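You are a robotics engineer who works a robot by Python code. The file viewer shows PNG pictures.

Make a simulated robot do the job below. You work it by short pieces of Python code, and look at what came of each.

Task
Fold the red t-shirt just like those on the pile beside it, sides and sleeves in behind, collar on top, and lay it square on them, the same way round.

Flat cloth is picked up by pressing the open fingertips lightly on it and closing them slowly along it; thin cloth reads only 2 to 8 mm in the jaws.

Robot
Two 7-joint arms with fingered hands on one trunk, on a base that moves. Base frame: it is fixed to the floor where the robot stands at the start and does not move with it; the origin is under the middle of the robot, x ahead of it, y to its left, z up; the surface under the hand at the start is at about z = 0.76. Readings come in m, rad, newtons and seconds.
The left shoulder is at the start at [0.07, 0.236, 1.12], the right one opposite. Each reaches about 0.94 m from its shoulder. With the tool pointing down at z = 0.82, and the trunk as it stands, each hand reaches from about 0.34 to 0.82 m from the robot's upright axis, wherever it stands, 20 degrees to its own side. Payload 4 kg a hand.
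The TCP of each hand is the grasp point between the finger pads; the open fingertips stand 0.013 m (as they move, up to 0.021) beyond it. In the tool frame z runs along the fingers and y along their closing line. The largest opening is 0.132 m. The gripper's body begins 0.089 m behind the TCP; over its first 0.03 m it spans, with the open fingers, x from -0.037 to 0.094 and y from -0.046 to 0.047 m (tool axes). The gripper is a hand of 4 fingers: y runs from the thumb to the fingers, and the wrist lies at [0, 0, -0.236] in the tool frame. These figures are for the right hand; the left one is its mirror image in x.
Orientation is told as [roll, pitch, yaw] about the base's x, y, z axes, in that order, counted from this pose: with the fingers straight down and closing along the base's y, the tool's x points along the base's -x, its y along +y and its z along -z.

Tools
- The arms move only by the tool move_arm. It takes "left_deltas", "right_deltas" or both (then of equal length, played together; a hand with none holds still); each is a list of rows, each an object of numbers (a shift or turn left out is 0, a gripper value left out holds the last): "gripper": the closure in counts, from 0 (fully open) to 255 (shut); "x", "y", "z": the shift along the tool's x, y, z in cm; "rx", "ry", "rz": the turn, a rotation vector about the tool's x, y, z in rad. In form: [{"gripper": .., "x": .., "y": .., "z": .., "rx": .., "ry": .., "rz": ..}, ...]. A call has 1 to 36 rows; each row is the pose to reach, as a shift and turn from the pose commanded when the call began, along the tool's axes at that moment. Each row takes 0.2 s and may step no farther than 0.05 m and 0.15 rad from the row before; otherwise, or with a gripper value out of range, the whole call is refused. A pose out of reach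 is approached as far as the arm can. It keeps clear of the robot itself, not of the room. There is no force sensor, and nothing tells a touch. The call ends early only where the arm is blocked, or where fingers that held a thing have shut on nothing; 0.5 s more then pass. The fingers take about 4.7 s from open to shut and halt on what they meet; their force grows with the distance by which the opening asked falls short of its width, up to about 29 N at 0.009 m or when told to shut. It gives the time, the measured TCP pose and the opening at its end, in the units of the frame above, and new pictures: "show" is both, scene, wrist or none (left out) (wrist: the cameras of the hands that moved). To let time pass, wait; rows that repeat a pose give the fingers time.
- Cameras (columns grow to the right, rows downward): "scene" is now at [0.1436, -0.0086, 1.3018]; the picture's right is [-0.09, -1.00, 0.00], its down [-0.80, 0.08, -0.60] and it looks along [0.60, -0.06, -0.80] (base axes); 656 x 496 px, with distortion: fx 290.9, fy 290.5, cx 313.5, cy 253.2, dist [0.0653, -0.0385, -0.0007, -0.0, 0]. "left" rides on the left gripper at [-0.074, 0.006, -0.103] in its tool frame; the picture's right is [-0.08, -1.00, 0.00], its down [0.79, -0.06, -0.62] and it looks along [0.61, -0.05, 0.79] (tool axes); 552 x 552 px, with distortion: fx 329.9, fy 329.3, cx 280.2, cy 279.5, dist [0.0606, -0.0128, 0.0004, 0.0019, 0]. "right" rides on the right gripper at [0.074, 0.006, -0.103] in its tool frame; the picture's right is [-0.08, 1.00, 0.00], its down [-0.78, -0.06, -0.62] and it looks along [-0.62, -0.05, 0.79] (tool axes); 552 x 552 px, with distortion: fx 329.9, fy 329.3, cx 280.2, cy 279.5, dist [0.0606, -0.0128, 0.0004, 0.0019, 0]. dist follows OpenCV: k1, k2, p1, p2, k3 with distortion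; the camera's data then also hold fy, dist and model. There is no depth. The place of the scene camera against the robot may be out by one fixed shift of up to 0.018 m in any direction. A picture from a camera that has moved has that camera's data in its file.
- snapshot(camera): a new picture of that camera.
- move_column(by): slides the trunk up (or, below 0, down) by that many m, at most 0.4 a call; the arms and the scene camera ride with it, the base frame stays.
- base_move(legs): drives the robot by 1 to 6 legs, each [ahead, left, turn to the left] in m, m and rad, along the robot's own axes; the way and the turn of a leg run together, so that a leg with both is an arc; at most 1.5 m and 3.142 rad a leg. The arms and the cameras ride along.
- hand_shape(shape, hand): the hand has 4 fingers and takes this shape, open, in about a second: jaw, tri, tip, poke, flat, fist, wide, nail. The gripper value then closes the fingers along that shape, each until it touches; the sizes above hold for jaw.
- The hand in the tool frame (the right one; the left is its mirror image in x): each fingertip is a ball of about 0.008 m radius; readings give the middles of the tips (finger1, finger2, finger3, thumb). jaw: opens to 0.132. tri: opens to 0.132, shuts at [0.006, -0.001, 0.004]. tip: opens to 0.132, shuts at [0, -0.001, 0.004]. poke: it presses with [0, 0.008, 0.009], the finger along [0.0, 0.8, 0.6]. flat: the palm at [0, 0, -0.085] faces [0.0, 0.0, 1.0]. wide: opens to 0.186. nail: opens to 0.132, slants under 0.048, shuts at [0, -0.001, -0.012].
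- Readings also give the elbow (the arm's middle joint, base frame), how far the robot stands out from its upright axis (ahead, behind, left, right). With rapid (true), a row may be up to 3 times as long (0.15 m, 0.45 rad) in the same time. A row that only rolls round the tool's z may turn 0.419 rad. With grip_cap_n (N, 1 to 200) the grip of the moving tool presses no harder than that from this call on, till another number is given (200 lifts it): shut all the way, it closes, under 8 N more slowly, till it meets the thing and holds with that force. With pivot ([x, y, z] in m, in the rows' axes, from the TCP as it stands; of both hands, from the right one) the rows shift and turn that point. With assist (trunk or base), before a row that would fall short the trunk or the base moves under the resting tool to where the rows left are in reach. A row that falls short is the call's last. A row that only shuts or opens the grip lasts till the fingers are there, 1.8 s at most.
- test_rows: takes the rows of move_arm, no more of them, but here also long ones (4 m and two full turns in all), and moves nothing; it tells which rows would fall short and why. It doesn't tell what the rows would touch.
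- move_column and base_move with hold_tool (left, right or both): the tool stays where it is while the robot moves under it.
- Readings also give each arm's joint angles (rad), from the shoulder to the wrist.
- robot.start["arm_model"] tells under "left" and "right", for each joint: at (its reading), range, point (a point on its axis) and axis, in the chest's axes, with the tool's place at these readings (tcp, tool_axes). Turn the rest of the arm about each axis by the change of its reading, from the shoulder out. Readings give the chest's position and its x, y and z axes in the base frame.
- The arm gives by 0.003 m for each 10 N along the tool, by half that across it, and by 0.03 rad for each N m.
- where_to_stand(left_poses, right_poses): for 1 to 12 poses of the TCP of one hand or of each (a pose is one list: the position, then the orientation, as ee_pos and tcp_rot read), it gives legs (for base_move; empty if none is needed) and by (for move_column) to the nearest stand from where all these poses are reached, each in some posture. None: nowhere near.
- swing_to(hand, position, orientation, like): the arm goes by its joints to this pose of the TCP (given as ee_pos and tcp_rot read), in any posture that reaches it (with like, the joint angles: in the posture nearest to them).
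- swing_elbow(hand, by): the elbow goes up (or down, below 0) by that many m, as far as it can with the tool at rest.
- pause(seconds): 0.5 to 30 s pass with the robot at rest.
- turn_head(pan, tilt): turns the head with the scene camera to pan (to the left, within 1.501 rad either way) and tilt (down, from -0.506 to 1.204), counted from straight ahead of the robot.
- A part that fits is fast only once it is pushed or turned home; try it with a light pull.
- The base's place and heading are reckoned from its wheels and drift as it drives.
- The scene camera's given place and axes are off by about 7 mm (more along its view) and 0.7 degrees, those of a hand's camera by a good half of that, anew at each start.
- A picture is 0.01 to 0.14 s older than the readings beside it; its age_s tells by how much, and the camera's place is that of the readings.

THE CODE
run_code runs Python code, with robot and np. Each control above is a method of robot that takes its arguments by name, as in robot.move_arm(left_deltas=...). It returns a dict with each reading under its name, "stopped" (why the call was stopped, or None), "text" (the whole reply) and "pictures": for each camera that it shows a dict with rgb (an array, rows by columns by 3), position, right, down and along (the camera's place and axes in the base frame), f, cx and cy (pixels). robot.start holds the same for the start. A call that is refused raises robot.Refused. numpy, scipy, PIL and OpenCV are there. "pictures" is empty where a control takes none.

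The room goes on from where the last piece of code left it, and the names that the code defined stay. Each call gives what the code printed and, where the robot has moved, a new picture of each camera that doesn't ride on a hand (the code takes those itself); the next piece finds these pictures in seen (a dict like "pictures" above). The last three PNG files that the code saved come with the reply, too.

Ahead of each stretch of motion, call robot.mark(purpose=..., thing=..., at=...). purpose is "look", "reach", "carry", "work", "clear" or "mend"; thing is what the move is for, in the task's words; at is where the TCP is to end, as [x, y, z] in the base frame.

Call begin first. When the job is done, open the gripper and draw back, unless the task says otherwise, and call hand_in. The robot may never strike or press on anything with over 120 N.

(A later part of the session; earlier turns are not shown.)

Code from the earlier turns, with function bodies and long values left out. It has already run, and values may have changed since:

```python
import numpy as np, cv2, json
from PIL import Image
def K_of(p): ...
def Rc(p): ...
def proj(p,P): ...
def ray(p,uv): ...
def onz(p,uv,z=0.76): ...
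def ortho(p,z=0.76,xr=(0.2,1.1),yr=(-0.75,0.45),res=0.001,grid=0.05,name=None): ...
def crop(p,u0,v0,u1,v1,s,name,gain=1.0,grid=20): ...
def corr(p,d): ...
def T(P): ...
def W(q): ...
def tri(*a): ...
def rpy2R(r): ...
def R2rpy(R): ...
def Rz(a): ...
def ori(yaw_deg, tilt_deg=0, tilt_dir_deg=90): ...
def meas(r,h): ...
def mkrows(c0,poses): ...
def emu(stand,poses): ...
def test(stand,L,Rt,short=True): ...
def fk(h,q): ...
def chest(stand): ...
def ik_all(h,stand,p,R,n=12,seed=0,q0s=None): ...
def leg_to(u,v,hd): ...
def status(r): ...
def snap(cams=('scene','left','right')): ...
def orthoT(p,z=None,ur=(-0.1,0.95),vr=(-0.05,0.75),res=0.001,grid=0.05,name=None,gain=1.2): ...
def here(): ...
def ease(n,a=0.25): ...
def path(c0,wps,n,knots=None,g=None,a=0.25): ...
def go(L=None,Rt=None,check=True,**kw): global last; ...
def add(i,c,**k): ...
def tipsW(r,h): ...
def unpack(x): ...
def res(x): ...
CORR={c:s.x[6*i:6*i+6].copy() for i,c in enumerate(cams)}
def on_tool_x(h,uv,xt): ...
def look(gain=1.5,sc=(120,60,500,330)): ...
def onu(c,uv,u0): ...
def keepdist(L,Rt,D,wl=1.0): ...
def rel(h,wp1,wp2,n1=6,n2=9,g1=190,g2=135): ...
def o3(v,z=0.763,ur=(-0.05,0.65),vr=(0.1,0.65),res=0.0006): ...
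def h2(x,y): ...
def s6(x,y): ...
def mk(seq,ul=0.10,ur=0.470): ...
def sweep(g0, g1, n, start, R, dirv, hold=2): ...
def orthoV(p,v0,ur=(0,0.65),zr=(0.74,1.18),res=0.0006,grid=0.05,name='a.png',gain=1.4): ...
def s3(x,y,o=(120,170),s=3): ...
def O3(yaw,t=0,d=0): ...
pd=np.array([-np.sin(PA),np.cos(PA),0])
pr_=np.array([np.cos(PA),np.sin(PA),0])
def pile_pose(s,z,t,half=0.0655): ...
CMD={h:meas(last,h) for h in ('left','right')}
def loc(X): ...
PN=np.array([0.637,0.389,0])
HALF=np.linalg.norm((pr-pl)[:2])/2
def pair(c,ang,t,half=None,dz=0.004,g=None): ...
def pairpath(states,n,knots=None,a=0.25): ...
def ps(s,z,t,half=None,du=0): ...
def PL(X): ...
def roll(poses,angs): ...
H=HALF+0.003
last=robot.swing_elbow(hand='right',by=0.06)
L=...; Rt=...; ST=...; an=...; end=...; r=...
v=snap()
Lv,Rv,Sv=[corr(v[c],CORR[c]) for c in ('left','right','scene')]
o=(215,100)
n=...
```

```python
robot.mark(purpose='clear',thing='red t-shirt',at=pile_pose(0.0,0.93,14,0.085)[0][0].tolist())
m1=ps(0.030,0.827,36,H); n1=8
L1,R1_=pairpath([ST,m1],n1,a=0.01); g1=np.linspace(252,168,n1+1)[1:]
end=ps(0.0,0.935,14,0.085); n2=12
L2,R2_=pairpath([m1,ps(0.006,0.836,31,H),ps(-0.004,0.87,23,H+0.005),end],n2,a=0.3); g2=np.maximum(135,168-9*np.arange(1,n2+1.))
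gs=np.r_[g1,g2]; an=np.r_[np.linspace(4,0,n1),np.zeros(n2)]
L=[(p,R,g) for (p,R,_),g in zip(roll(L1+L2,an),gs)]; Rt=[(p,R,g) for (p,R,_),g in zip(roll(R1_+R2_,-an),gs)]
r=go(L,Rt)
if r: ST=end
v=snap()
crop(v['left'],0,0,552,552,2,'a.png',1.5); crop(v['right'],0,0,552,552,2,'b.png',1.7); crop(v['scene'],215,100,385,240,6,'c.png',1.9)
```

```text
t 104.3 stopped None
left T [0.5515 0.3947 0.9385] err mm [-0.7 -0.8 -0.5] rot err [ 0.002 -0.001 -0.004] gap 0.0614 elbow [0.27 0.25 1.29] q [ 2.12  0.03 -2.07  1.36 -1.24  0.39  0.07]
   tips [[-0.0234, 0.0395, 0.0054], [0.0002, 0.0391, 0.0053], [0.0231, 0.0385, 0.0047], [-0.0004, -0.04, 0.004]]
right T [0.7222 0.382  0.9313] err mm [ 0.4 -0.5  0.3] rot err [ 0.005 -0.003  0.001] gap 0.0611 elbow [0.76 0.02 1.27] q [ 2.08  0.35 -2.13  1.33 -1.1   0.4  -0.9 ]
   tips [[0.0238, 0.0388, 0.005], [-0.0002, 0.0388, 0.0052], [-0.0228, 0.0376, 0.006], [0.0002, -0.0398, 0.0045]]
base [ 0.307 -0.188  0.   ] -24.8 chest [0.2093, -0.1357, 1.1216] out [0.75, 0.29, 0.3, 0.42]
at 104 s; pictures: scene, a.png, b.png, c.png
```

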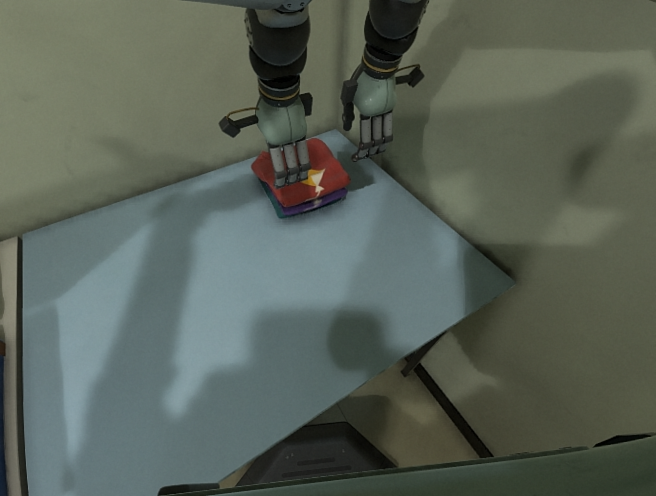

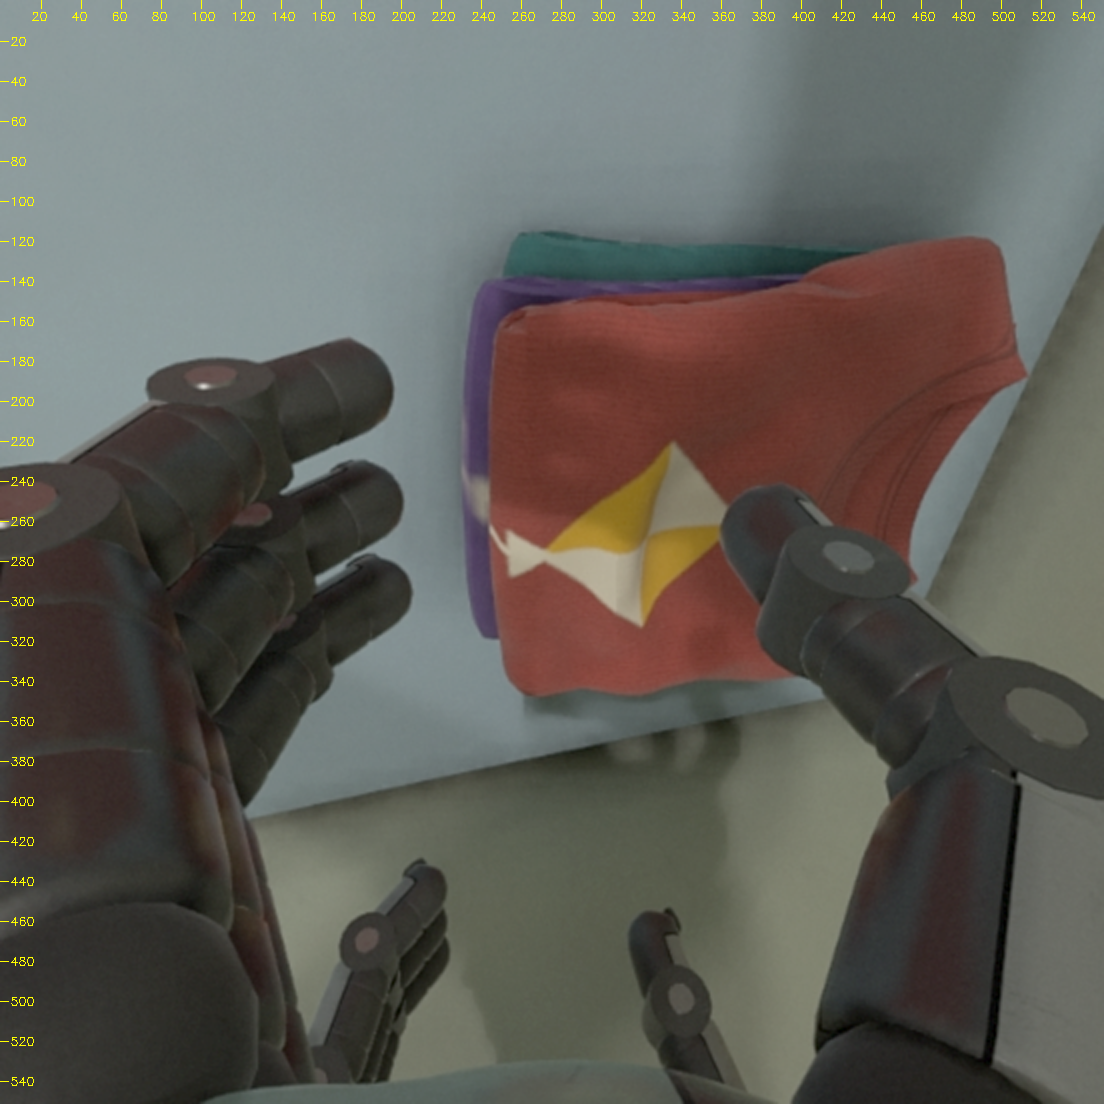

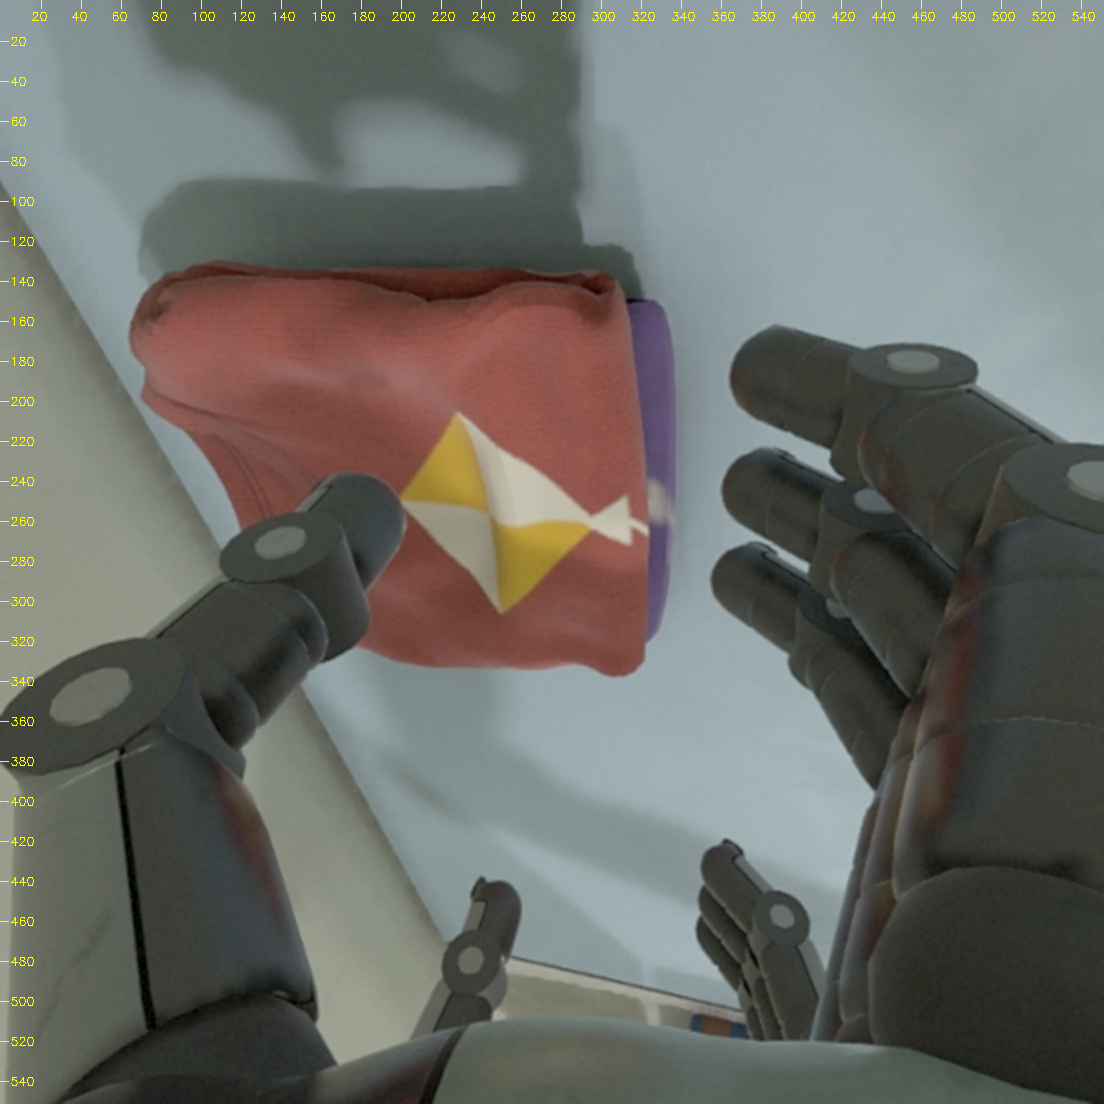

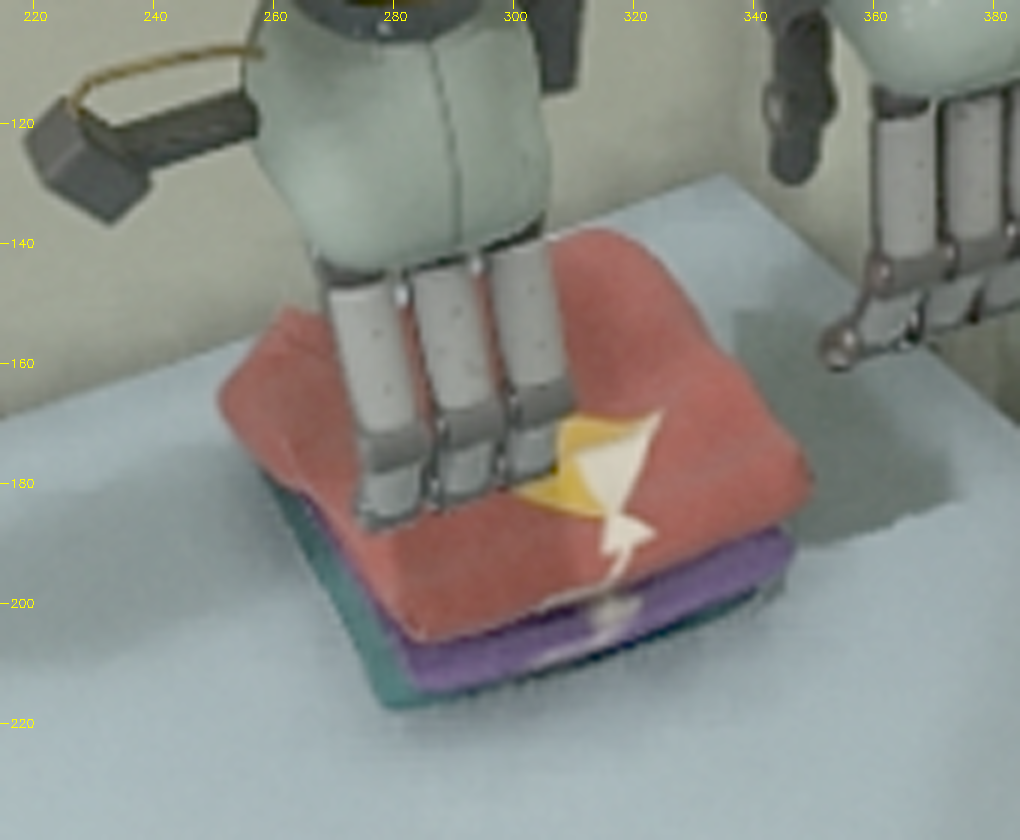

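```python
Lv,Rv,Sv=[corr(v[c],CORR[c]) for c in ('left','right','scene')]
o=(215,100)
for n,a in dict(kC=[(Lv,h2(646,540)),(Rv,h2(492,515)),(Sv,s3(577,460,o,6))],kR=[(Lv,h2(642,628)),(Rv,h2(458,411)),(Sv,s3(665,408,o,6))],kL=[(Lv,h2(673,441)),(Rv,h2(502,614))],
  kB=[(Lv,h2(548,553)),(Rv,h2(590,522)),(Sv,s3(615,514,o,6))],bowR=[(Lv,h2(511,577)),(Rv,h2(628,494)),(Sv,s3(657,534,o,6))],
  colL=[(Lv,h2(1028,375)),(Sv,s3(287,308,o,6))],shL=[(Lv,h2(995,243)),(Sv,s3(220,400,o,6))],colR=[(Lv,h2(917,580)),(Rv,h2(142,398))],
  NL=[(Lv,h2(505,322)),(Rv,h2(630,672)),(Sv,s3(420,632,o,6))],NR=[(Lv,h2(522,692)),(Rv,h2(610,290)),(Sv,s3(808,480,o,6))],
  shR=[(Rv,h2(140,320)),(Sv,s3(610,230,o,6))]).items():
    X,e=tri(*a); print(n,PL(X),e)
def orthoP(p,z,name,res=0.0004,ar=(-0.16,0.16),sr=(-0.06,0.29),gain=1.6):
    As=np.arange(ar[0],ar[1],res); Ss=np.arange(sr[1],sr[0],-res); S_,A_=np.meshgrid(Ss,As,indexing='ij')
    Pt=PN+A_.ravel()[:,None]*pr_+S_.ravel()[:,None]*pd+[0,0,z]
    uv=proj(p,W(Pt)).astype(np.float32); im=cv2.remap(p['rgb'],uv[:,0].reshape(A_.shape),uv[:,1].reshape(A_.shape),cv2.INTER_CUBIC)
    im=np.clip(255*(im/255.)**(1/gain),0,255).astype(np.uint8)
    out=np.array([(-0.089,0.005),(-0.08,0),(0.08,0),(0.089,0.005),(0.089,0.205),(0.06,0.213),(0.05,0.222),(0,0.206),(-0.055,0.222),(-0.065,0.214),(-0.089,0.208)])
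    cv2.polylines(im,[np.c_[(out[:,0]-ar[0])/res,(sr[1]-out[:,1])/res].round().astype(np.int32)],True,(255,255,255),1)
    Image.fromarray(im).save(name)
orthoP(Lv,0.815,'a.png'); orthoP(Rv,0.815,'b.png'); orthoP(Sv,0.815,'c.png')
```

```text
kC [0.0079 0.0655 0.8254] [np.float64(4.5), np.float64(2.4), np.float64(1.5)]
kR [0.0548 0.0708 0.8294] [np.float64(2.3), np.float64(3.3), np.float64(0.3)]
kL [-0.0446  0.0671  0.8327] [np.float64(2.7), np.float64(2.1)]
kB [0.0077 0.0239 0.8275] [np.float64(2.5), np.float64(2.5), np.float64(0.4)]
bowR [0.0199 0.0091 0.8246] [np.float64(2.5), np.float64(2.9), np.float64(0.1)]
colL [-0.049   0.2523  0.7987] [np.float64(1.0), np.float64(0.3)]
shL [-0.0996  0.2131  0.7895] [np.float64(2.2), np.float64(0.5)]
colR [0.0496 0.2208 0.8207] [np.float64(3.6), np.float64(4.2)]
NL [-0.0845  0.0077  0.8205] [np.float64(0.6), np.float64(1.8), np.float64(0.8)]
NR [0.094  0.015  0.8214] [np.float64(4.4), np.float64(5.2), np.float64(0.9)]
shR [0.0879 0.1854 0.8345] [np.float64(2.9), np.float64(0.8)]
at 104 s; pictures: a.png, b.png, c.png
```

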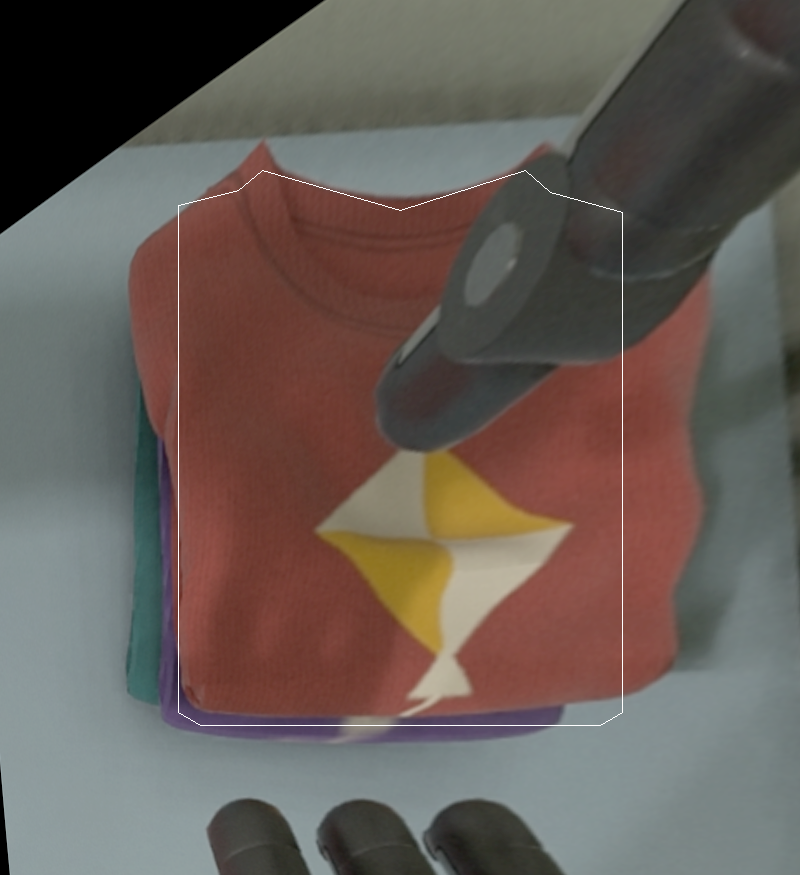

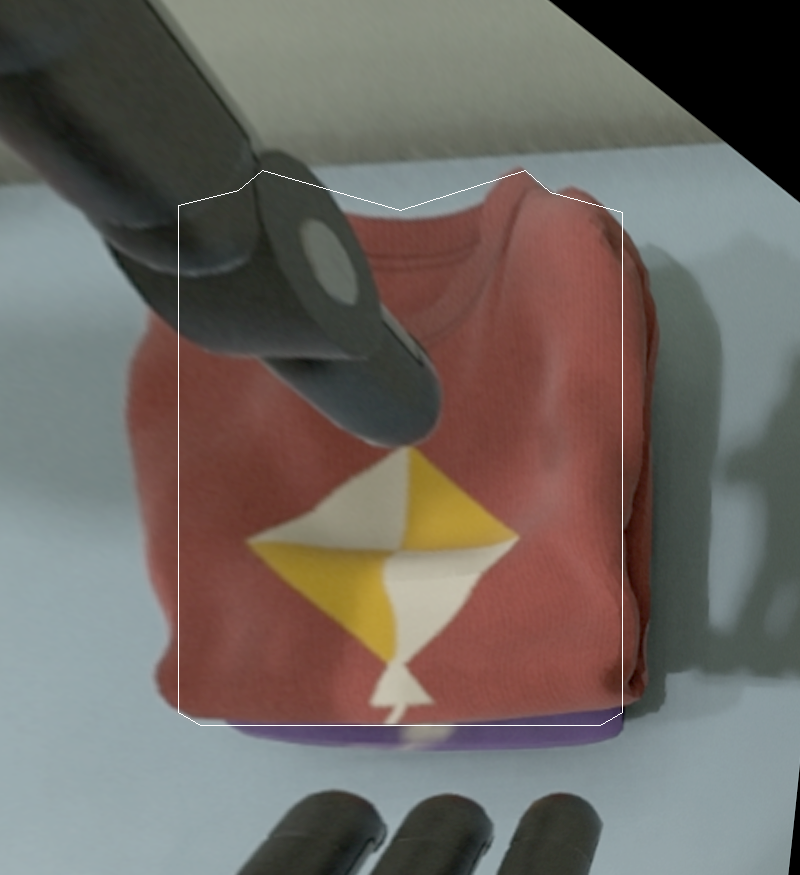

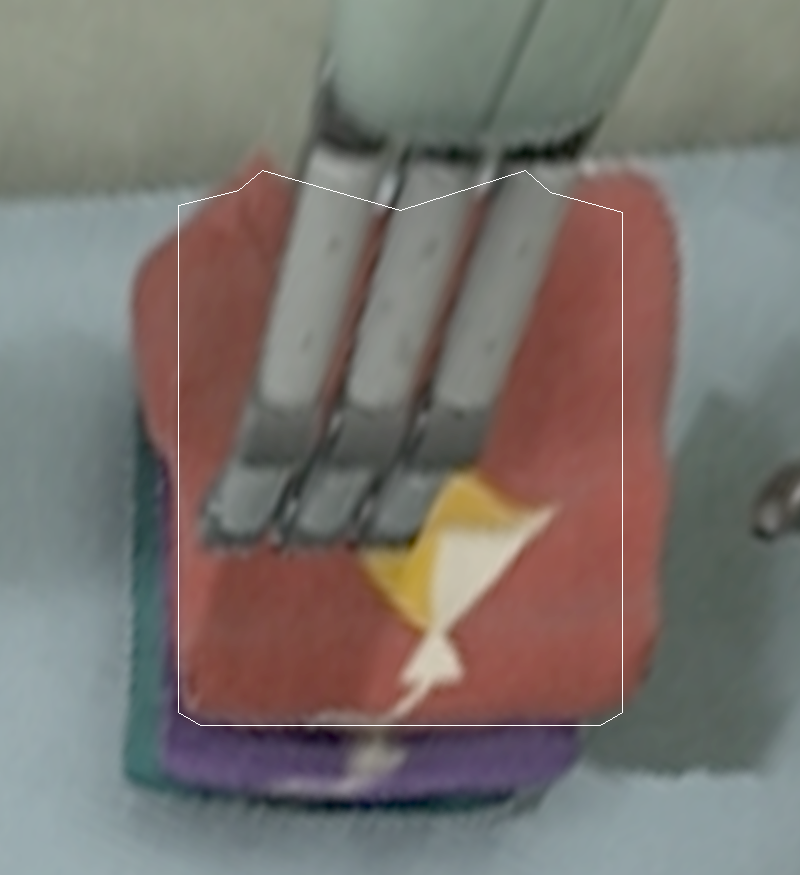

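```python
crop(v['right'],50,110,350,350,4,'a.png',1.9); crop(v['left'],220,100,520,360,4,'b.png',1.8)
def redmask(p):
    im=p['rgb'].astype(float); r,g,b=im[...,0],im[...,1],im[...,2]
    m=((r>1.5*g)&(r>1.5*b)&(r>25)).astype(np.uint8)
    return m
def hullmask(p,poly=None):
    m=redmask(p); n,lab,st,_=cv2.connectedComponentsWithStats(m)
    c=proj(p,W(PN+0.05*pd-0.05*pr_+[0,0,0.825]))[0].round().astype(int); k=lab[c[1],c[0]]
    m=(lab==k).astype(np.uint8); cs_,_=cv2.findContours(m,cv2.RETR_EXTERNAL,cv2.CHAIN_APPROX_NONE); out=np.zeros_like(m); cv2.drawContours(out,cs_,-1,1,-1); return out
for nm,cam,aa in (('left cam, bound on the right edge',Lv,(0.06,0.07,0.08,0.09)),('right cam, bound on the left edge',Rv,(-0.05,-0.06,-0.07,-0.08))):
    m=hullmask(cam); print(nm)
    for s_ in (0.02,0.05,0.08,0.11,0.14,0.17):
        row=[]
        for a_ in aa:
            zs=np.arange(0.79,0.9,0.001); uv=proj(cam,W(PN+s_*pd+a_*pr_+zs[:,None]*np.array([0,0,1.]))).round().astype(int)
            ok=m[uv[:,1].clip(0,551),uv[:,0].clip(0,551)]>0; row.append(round(zs[ok].max(),3) if ok.any() else None)
        print(' s',s_,dict(zip(aa,[float(x) if x else x for x in row])))
```

```text
left cam, bound on the right edge
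 s 0.02 {0.06: None, 0.07: None, 0.08: None, 0.09: None}
 s 0.05 {0.06: None, 0.07: None, 0.08: None, 0.09: None}
 s 0.08 {0.06: None, 0.07: None, 0.08: None, 0.09: None}
 s 0.11 {0.06: None, 0.07: None, 0.08: None, 0.09: None}
 s 0.14 {0.06: None, 0.07: None, 0.08: None, 0.09: None}
 s 0.17 {0.06: None, 0.07: None, 0.08: None, 0.09: None}
right cam, bound on the left edge
 s 0.02 {-0.05: 0.851, -0.06: 0.843, -0.07: 0.836, -0.08: 0.829}
 s 0.05 {-0.05: 0.857, -0.06: 0.848, -0.07: 0.839, -0.08: 0.83}
 s 0.08 {-0.05: 0.861, -0.06: 0.852, -0.07: 0.843, -0.08: 0.834}
 s 0.11 {-0.05: 0.861, -0.06: 0.853, -0.07: 0.846, -0.08: 0.838}
 s 0.14 {-0.05: 0.823, -0.06: 0.825, -0.07: 0.839, -0.08: 0.832}
 s 0.17 {-0.05: None, -0.06: None, -0.07: None, -0.08: None}
at 104 s; pictures: a.png, b.png
```

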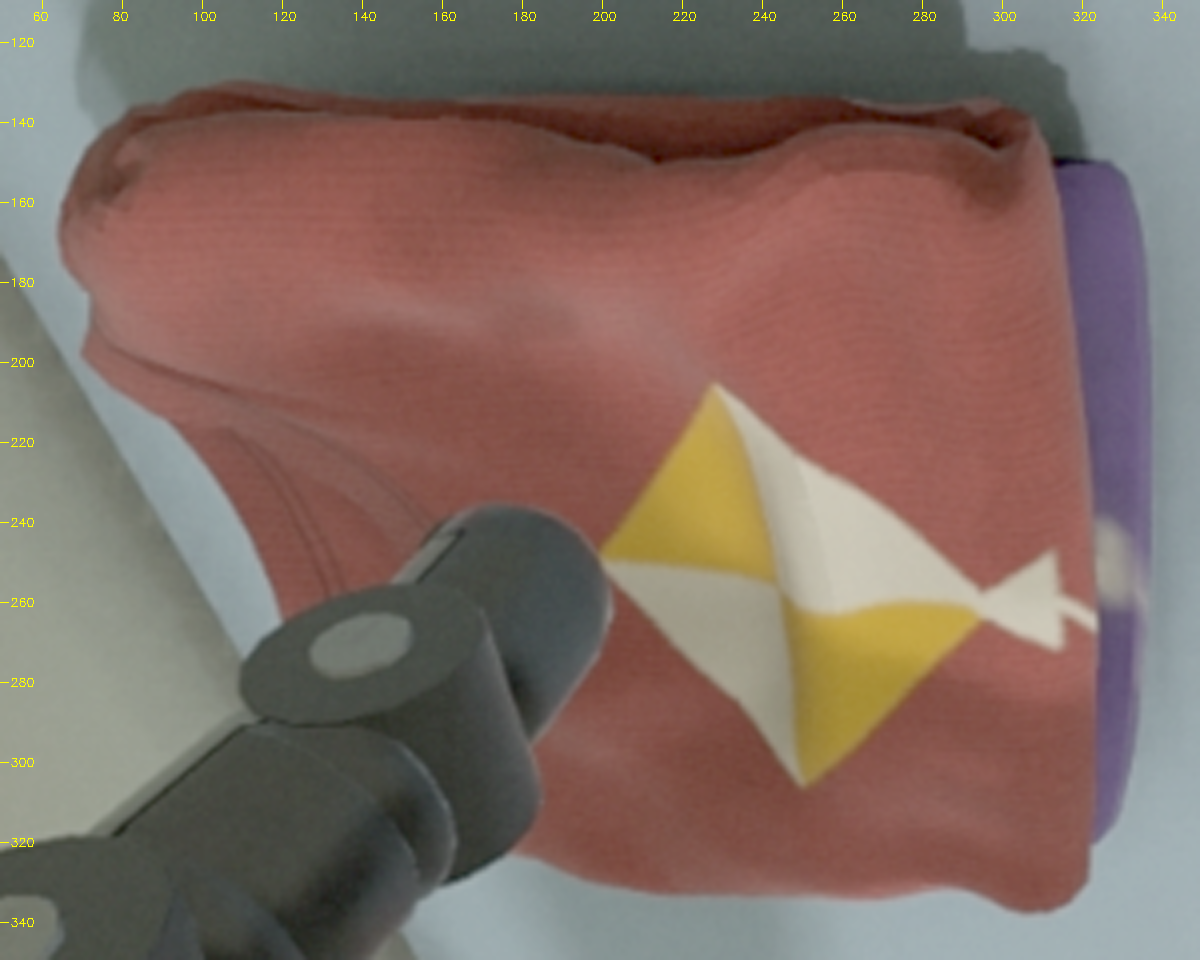

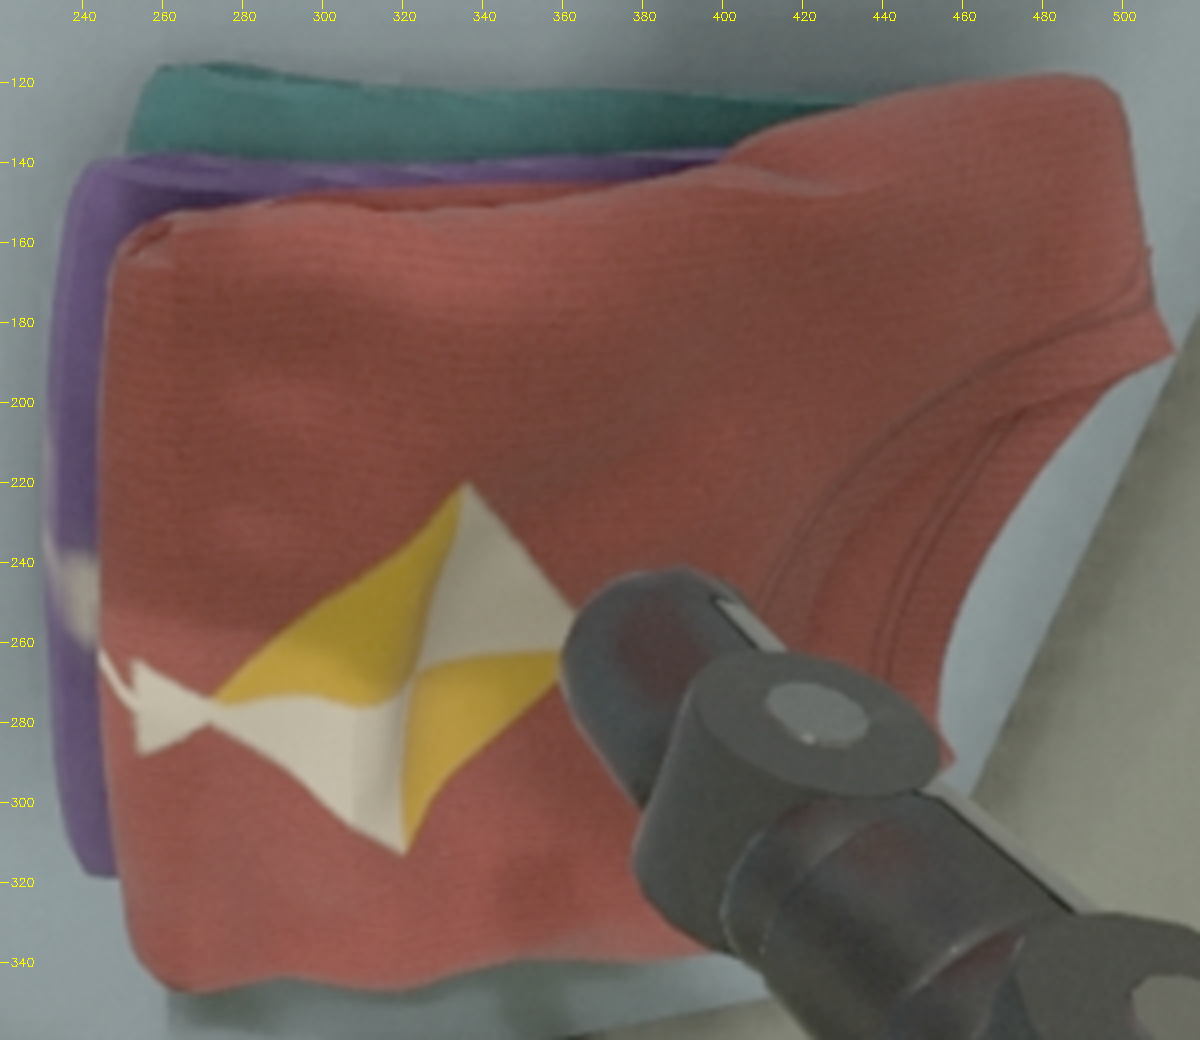

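```python
def bounds(v):
    Lv,Rv,Sv=[corr(v[c],CORR[c]) for c in ('left','right','scene')]
    for nm,cam,a_ in (('right edge',Lv,0.08),('left edge',Rv,-0.075)):
        im=cam['rgb'].astype(float); m=(im[...,0]>1.45*im[...,1])&(im[...,0]>1.45*im[...,2])&(im[...,0]>30); row=[]
        for s_ in (0.02,0.05,0.08,0.11,0.14,0.17):
            zs=np.arange(0.80,0.87,0.001); uv=proj(cam,W(PN+s_*pd+a_*pr_+zs[:,None]*np.array([0,0,1.]))).round().astype(int)
            ok=m[uv[:,1].clip(0,551),uv[:,0].clip(0,551)]; row.append(float(round(zs[ok].max(),3)) if ok.any() else None)
        print(nm,row)
bounds(v); vbefore=v; STview=list(ST)
for hf in (0.062,0.066):
    L,Rt=pairpath([ST,ps(0.10,0.935,55,0.072),ps(0.175,0.915,86,hf),ps(0.175,0.862,86,hf)],24)
    print(hf,robot.test_rows(left_deltas=mkrows(CMD['left'],L),right_deltas=mkrows(CMD['right'],Rt))['text'][:400])
```

```text
right edge [0.839, 0.841, 0.846, 0.844, 0.849, None]
left edge [0.833, 0.835, 0.838, 0.842, 0.835, None]
0.062 every row is in reach
left fingertips at the last pose, as now bent (base frame): [[1.002, -0.184, 0.827], [1.007, -0.207, 0.827], [1.011, -0.229, 0.828], [1.011, -0.206, 0.906]]
right fingertips at the last pose, as now bent (base frame): [[1.035, -0.351, 0.819], [1.03, -0.328, 0.819], [1.027, -0.306, 0.82], [1.035, -0.327, 0.898]]
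0.066 every row is in reach
left fingertips at the last pose, as now bent (base frame): [[1.002, -0.18, 0.827], [1.006, -0.203, 0.827], [1.01, -0.225, 0.828], [1.01, -0.202, 0.906]]
right fingertips at the last pose, as now bent (base frame): [[1.035, -0.355, 0.819], [1.031, -0.332, 0.819], [1.028, -0.309, 0.82], [1.035, -0.331, 0.898]]
at 104 s; pictures: scene
```

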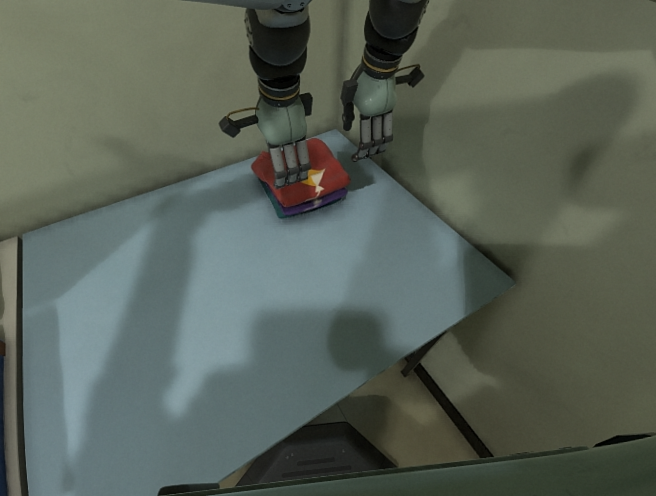

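```python
robot.mark(purpose='work',thing='red t-shirt, pat it flat on the pile',at=pile_pose(0.175,0.86,86,0.062)[0][0].tolist())
for h in ('left','right'): last=robot.hand_shape(shape='flat',hand=h)
status(last)
end=ps(0.178,0.918,86,0.062,0.003)
L,Rt=pairpath([ST,ps(0.095,0.94,52,0.072),end],17,a=0.3)
r=go(L,Rt)
if r: ST=end
v=snap()
crop(v['left'],0,0,552,552,2,'a.png',1.5); crop(v['right'],0,0,552,552,2,'b.png',1.7); crop(v['scene'],200,80,420,260,5,'c.png',1.9)
```

```text
t 106.1 stopped None
left T [0.5515 0.3947 0.9385] err mm [-0.7 -0.8 -0.5] rot err [ 0.003 -0.003 -0.004] gap 0.1261 elbow [0.27 0.25 1.29] q [ 2.12  0.03 -2.07  1.36 -1.24  0.39  0.07]
   tips [[-0.0232, 0.0088, 0.0131], [0.0003, 0.0295, 0.017], [0.0231, 0.0086, 0.0136], [-0.0004, 0.0179, 0.001]]
right T [0.7219 0.3818 0.9313] err mm [ 0.2 -0.7  0.3] rot err [ 0.004 -0.005  0.001] gap 0.1261 elbow [0.76 0.02 1.27] q [ 2.08  0.35 -2.13  1.33 -1.1   0.4  -0.9 ]
   tips [[0.0226, 0.0141, 0.0141], [-0.0001, 0.0301, 0.0161], [-0.0231, 0.0107, 0.014], [-0.0005, 0.0199, 0.0022]]
base [ 0.307 -0.188  0.   ] -24.8 chest [0.2091, -0.1357, 1.1216] out [0.72, 0.29, 0.3, 0.42]
t 110.9 stopped None
left T [0.5917 0.5706 0.9217] err mm [-0.1 -0.4 -0.3] rot err [ 0.002  0.    -0.001] gap 0.1261 elbow [0.34 0.25 1.14] q [ 1.7  -0.17 -2.27  1.08 -1.22 -1.06  0.24]
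   tips [[-0.0232, 0.0088, 0.0131], [0.0001, 0.0304, 0.0151], [0.0231, 0.0086, 0.0136], [0.0004, 0.0231, -0.0035]]
right T [0.7145 0.5613 0.9145] err mm [-1.  -0.2  0.5] rot err [-0.     0.002 -0.001] gap 0.0 elbow [0.8  0.02 1.09] q [ 1.54  0.44 -2.14  1.32  0.43 -0.56 -1.4 ]
   tips [[0.0233, 0.0106, 0.0144], [0.0006, 0.03, 0.015], [-0.0226, 0.0092, 0.0144], [0.0, 0.0218, -0.0042]]
base [ 0.307 -0.188  0.   ] -24.8 chest [0.2097, -0.1362, 1.121] out [0.88, 0.29, 0.3, 0.45]
at 111 s; pictures: scene, a.png, b.png, c.png
```

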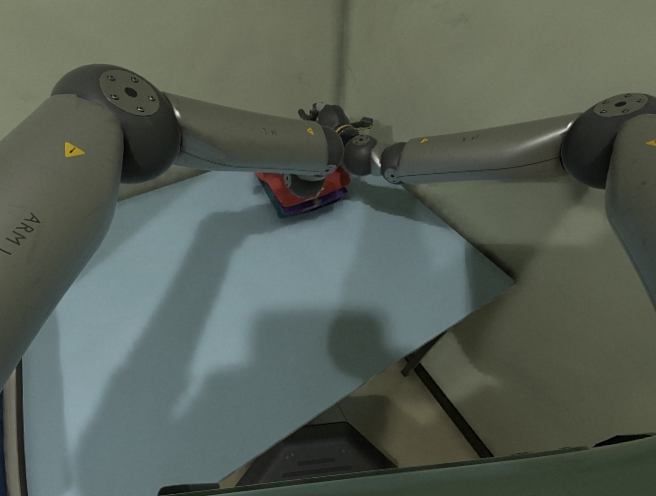

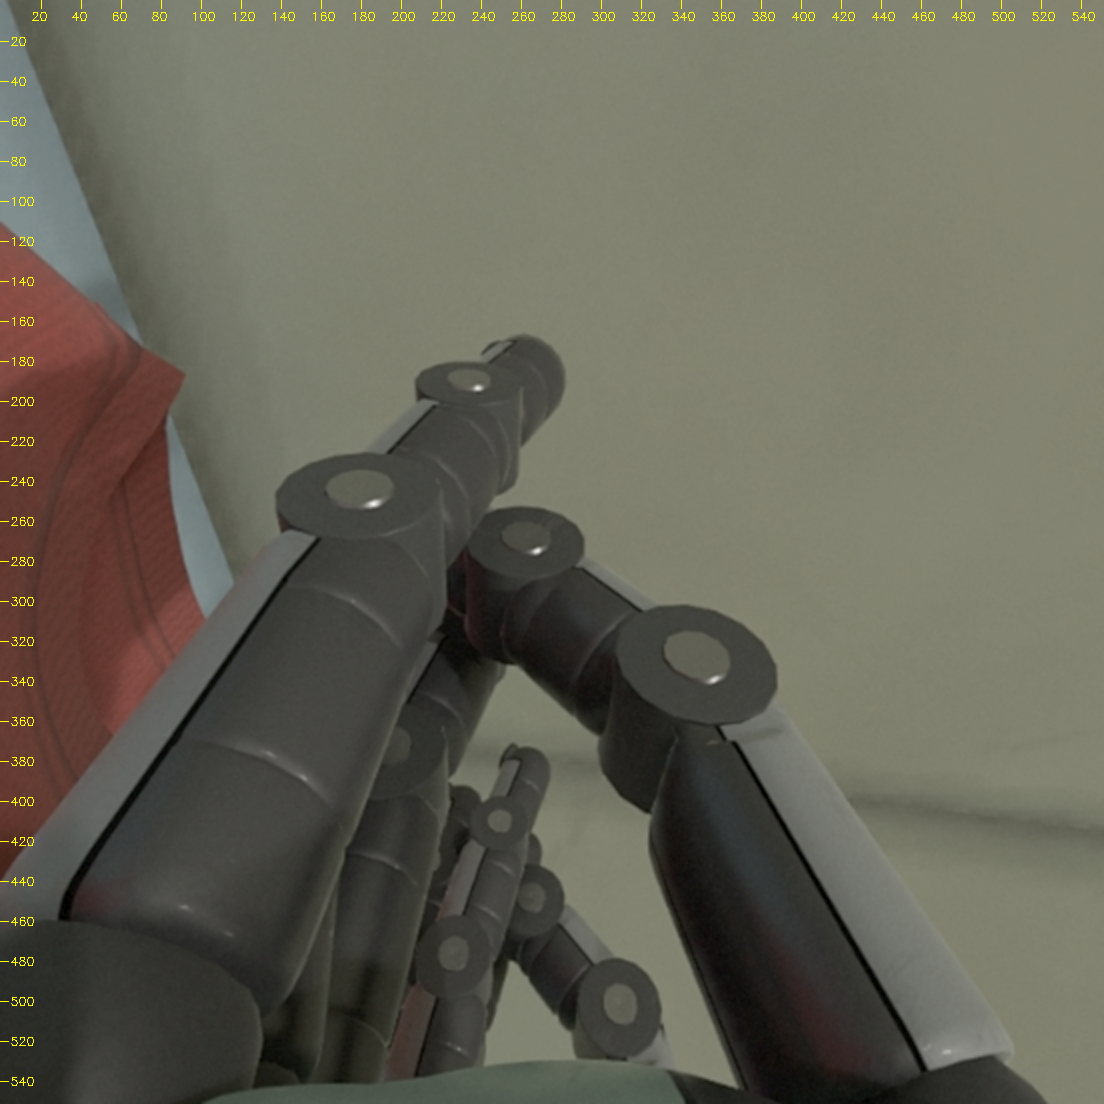

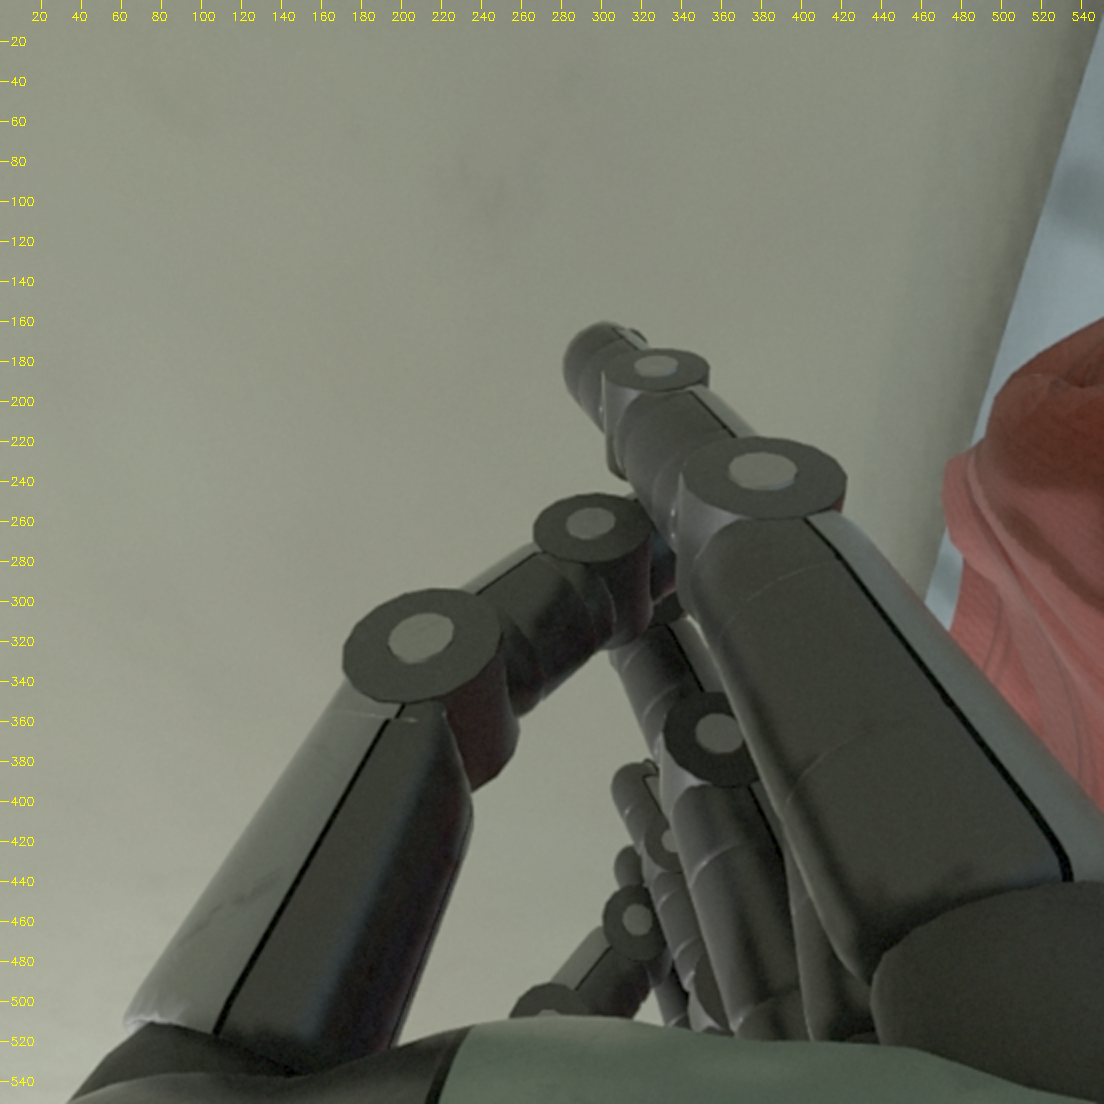

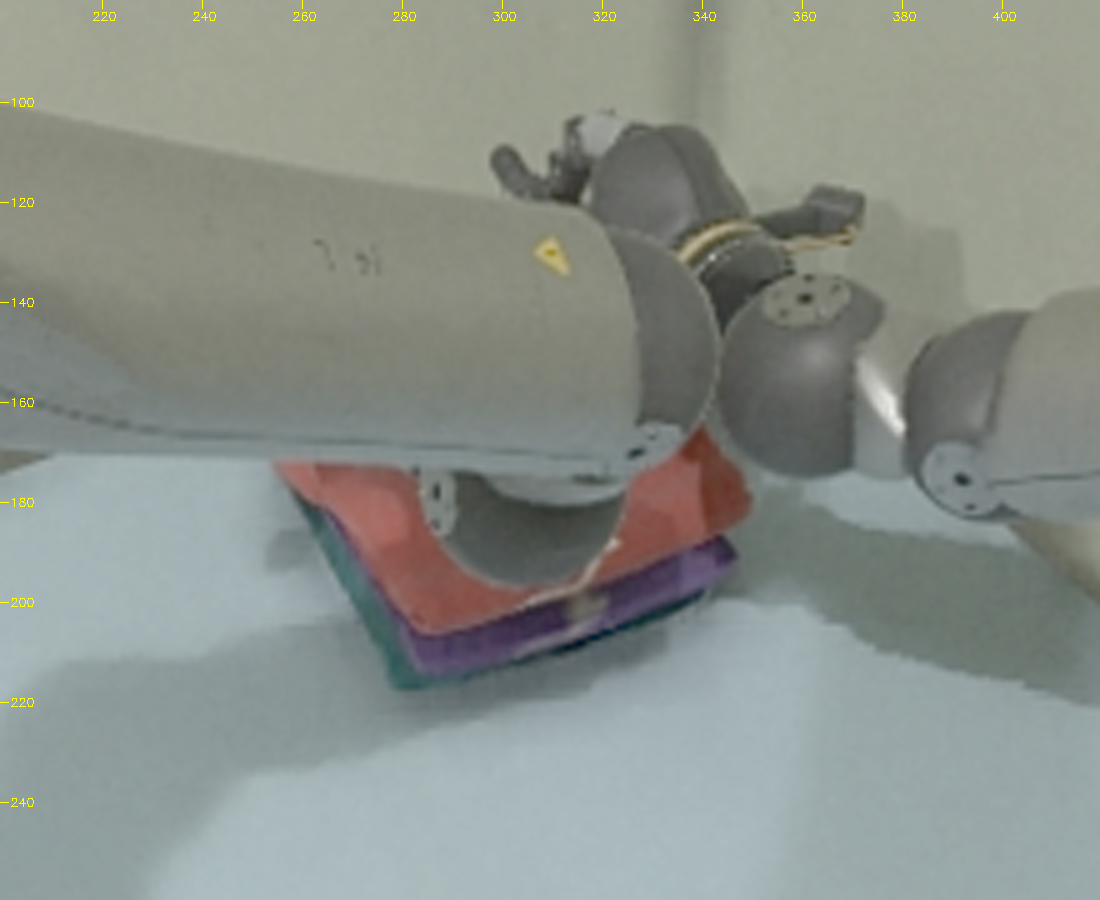

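```python
low=ps(0.180,0.848,82,0.062,0.003); n=9
L,Rt=pairpath([ST,low],n,a=0.4)
r=go(L,Rt)
if r and not r['stopped']:
    vp=snap(('scene',))
    robot.mark(purpose='clear',thing='red t-shirt',at=pair(STview[:3],*STview[3:])[0][0].tolist())
    L,Rt=pairpath([low,ps(0.180,0.905,82,0.062,0.003),ps(0.095,0.945,50,0.073),STview],23,a=0.25)
    r=go(L,Rt)
    if r and not r['stopped']:
        ST=STview
        for h in ('left','right'): last=robot.hand_shape(shape='jaw',hand=h)
        status(last)
v=snap(); bounds(v)
crop(v['left'],0,0,552,552,2,'a.png',1.5); crop(v['right'],0,0,552,552,2,'b.png',1.7); crop(v['scene'],215,100,385,240,6,'c.png',1.9)
```

```text
t 113.2 stopped None
left T [0.5921 0.5722 0.8554] err mm [ 0.1 -0.8  3.4] rot err [ 0.004 -0.004  0.004] gap 0.1261 elbow [0.33 0.26 1.09] q [ 1.54 -0.12 -2.19  1.   -1.02 -1.14 -0.01]
   tips [[-0.0232, 0.0088, 0.0131], [0.0, 0.0321, 0.0158], [0.0231, 0.0086, 0.0136], [-0.0006, 0.0227, -0.0011]]
right T [0.715  0.5628 0.8464] err mm [-0.6 -0.7  2.4] rot err [-0.     0.     0.001] gap 0.0 elbow [0.78 0.03 1.06] q [ 1.44  0.38 -2.15  1.19  0.42 -0.5  -1.38]
   tips [[0.0233, 0.0106, 0.0144], [-0.0004, 0.0325, 0.0166], [-0.0226, 0.0092, 0.0144], [0.0001, 0.0234, 0.0001]]
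base [ 0.307 -0.188  0.   ] -24.8 chest [0.208, -0.1356, 1.1216] out [0.88, 0.29, 0.3, 0.43]
t 118.3 stopped None
left T [0.5512 0.3949 0.9385] err mm [-1.1 -0.6 -0.5] rot err [ 0.    -0.002 -0.002] gap 0.1261 elbow [0.27 0.24 1.29] q [ 2.13  0.03 -2.09  1.36 -1.23  0.4   0.08]
   tips [[-0.0232, 0.0088, 0.0131], [0.0002, 0.0309, 0.0147], [0.0231, 0.0086, 0.0136], [-0.001, 0.0234, -0.0042]]
right T [0.721  0.3826 0.9311] err mm [-0.7  0.1  0.1] rot err [-0.002 -0.002 -0.004] gap 0.0 elbow [0.77 0.02 1.25] q [ 1.99  0.37 -1.96  1.28 -1.24  0.3  -0.98]
   tips [[0.0233, 0.0106, 0.0144], [-0.0005, 0.032, 0.016], [-0.0226, 0.0092, 0.0144], [0.0003, 0.0206, -0.0028]]
base [ 0.307 -0.188  0.   ] -24.8 chest [0.2094, -0.1357, 1.1215] out [0.72, 0.29, 0.31, 0.42]
t 120.2 stopped None
left T [0.5519 0.395  0.9386] err mm [-0.3 -0.5 -0.4] rot err [ 0.    -0.002 -0.002] gap 0.1315 elbow [0.27 0.24 1.29] q [ 2.13  0.03 -2.09  1.36 -1.23  0.4   0.08]
   tips [[-0.0226, 0.074, 0.0045], [-0.0001, 0.0741, 0.005], [0.0231, 0.0737, 0.0044], [-0.0002, -0.0757, 0.0041]]
right T [0.7209 0.3827 0.931 ] err mm [-0.8  0.2  0. ] rot err [-0.001 -0.004 -0.004] gap 0.1318 elbow [0.77 0.02 1.25] q [ 1.99  0.37 -1.96  1.28 -1.24  0.3  -0.98]
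   tips [[0.0229, 0.0717, 0.0076], [0.0005, 0.0712, 0.0082], [-0.0231, 0.0688, 0.0066], [-0.0002, -0.0718, 0.0061]]
base [ 0.307 -0.188  0.   ] -24.8 chest [0.2094, -0.1356, 1.1215] out [0.77, 0.29, 0.3, 0.42]
right edge [0.839, 0.838, 0.84, 0.841, 0.844, 0.841]
left edge [0.833, 0.835, 0.836, 0.84, 0.835, 0.831]
at 120 s; pictures: scene, a.png, b.png, c.png
```

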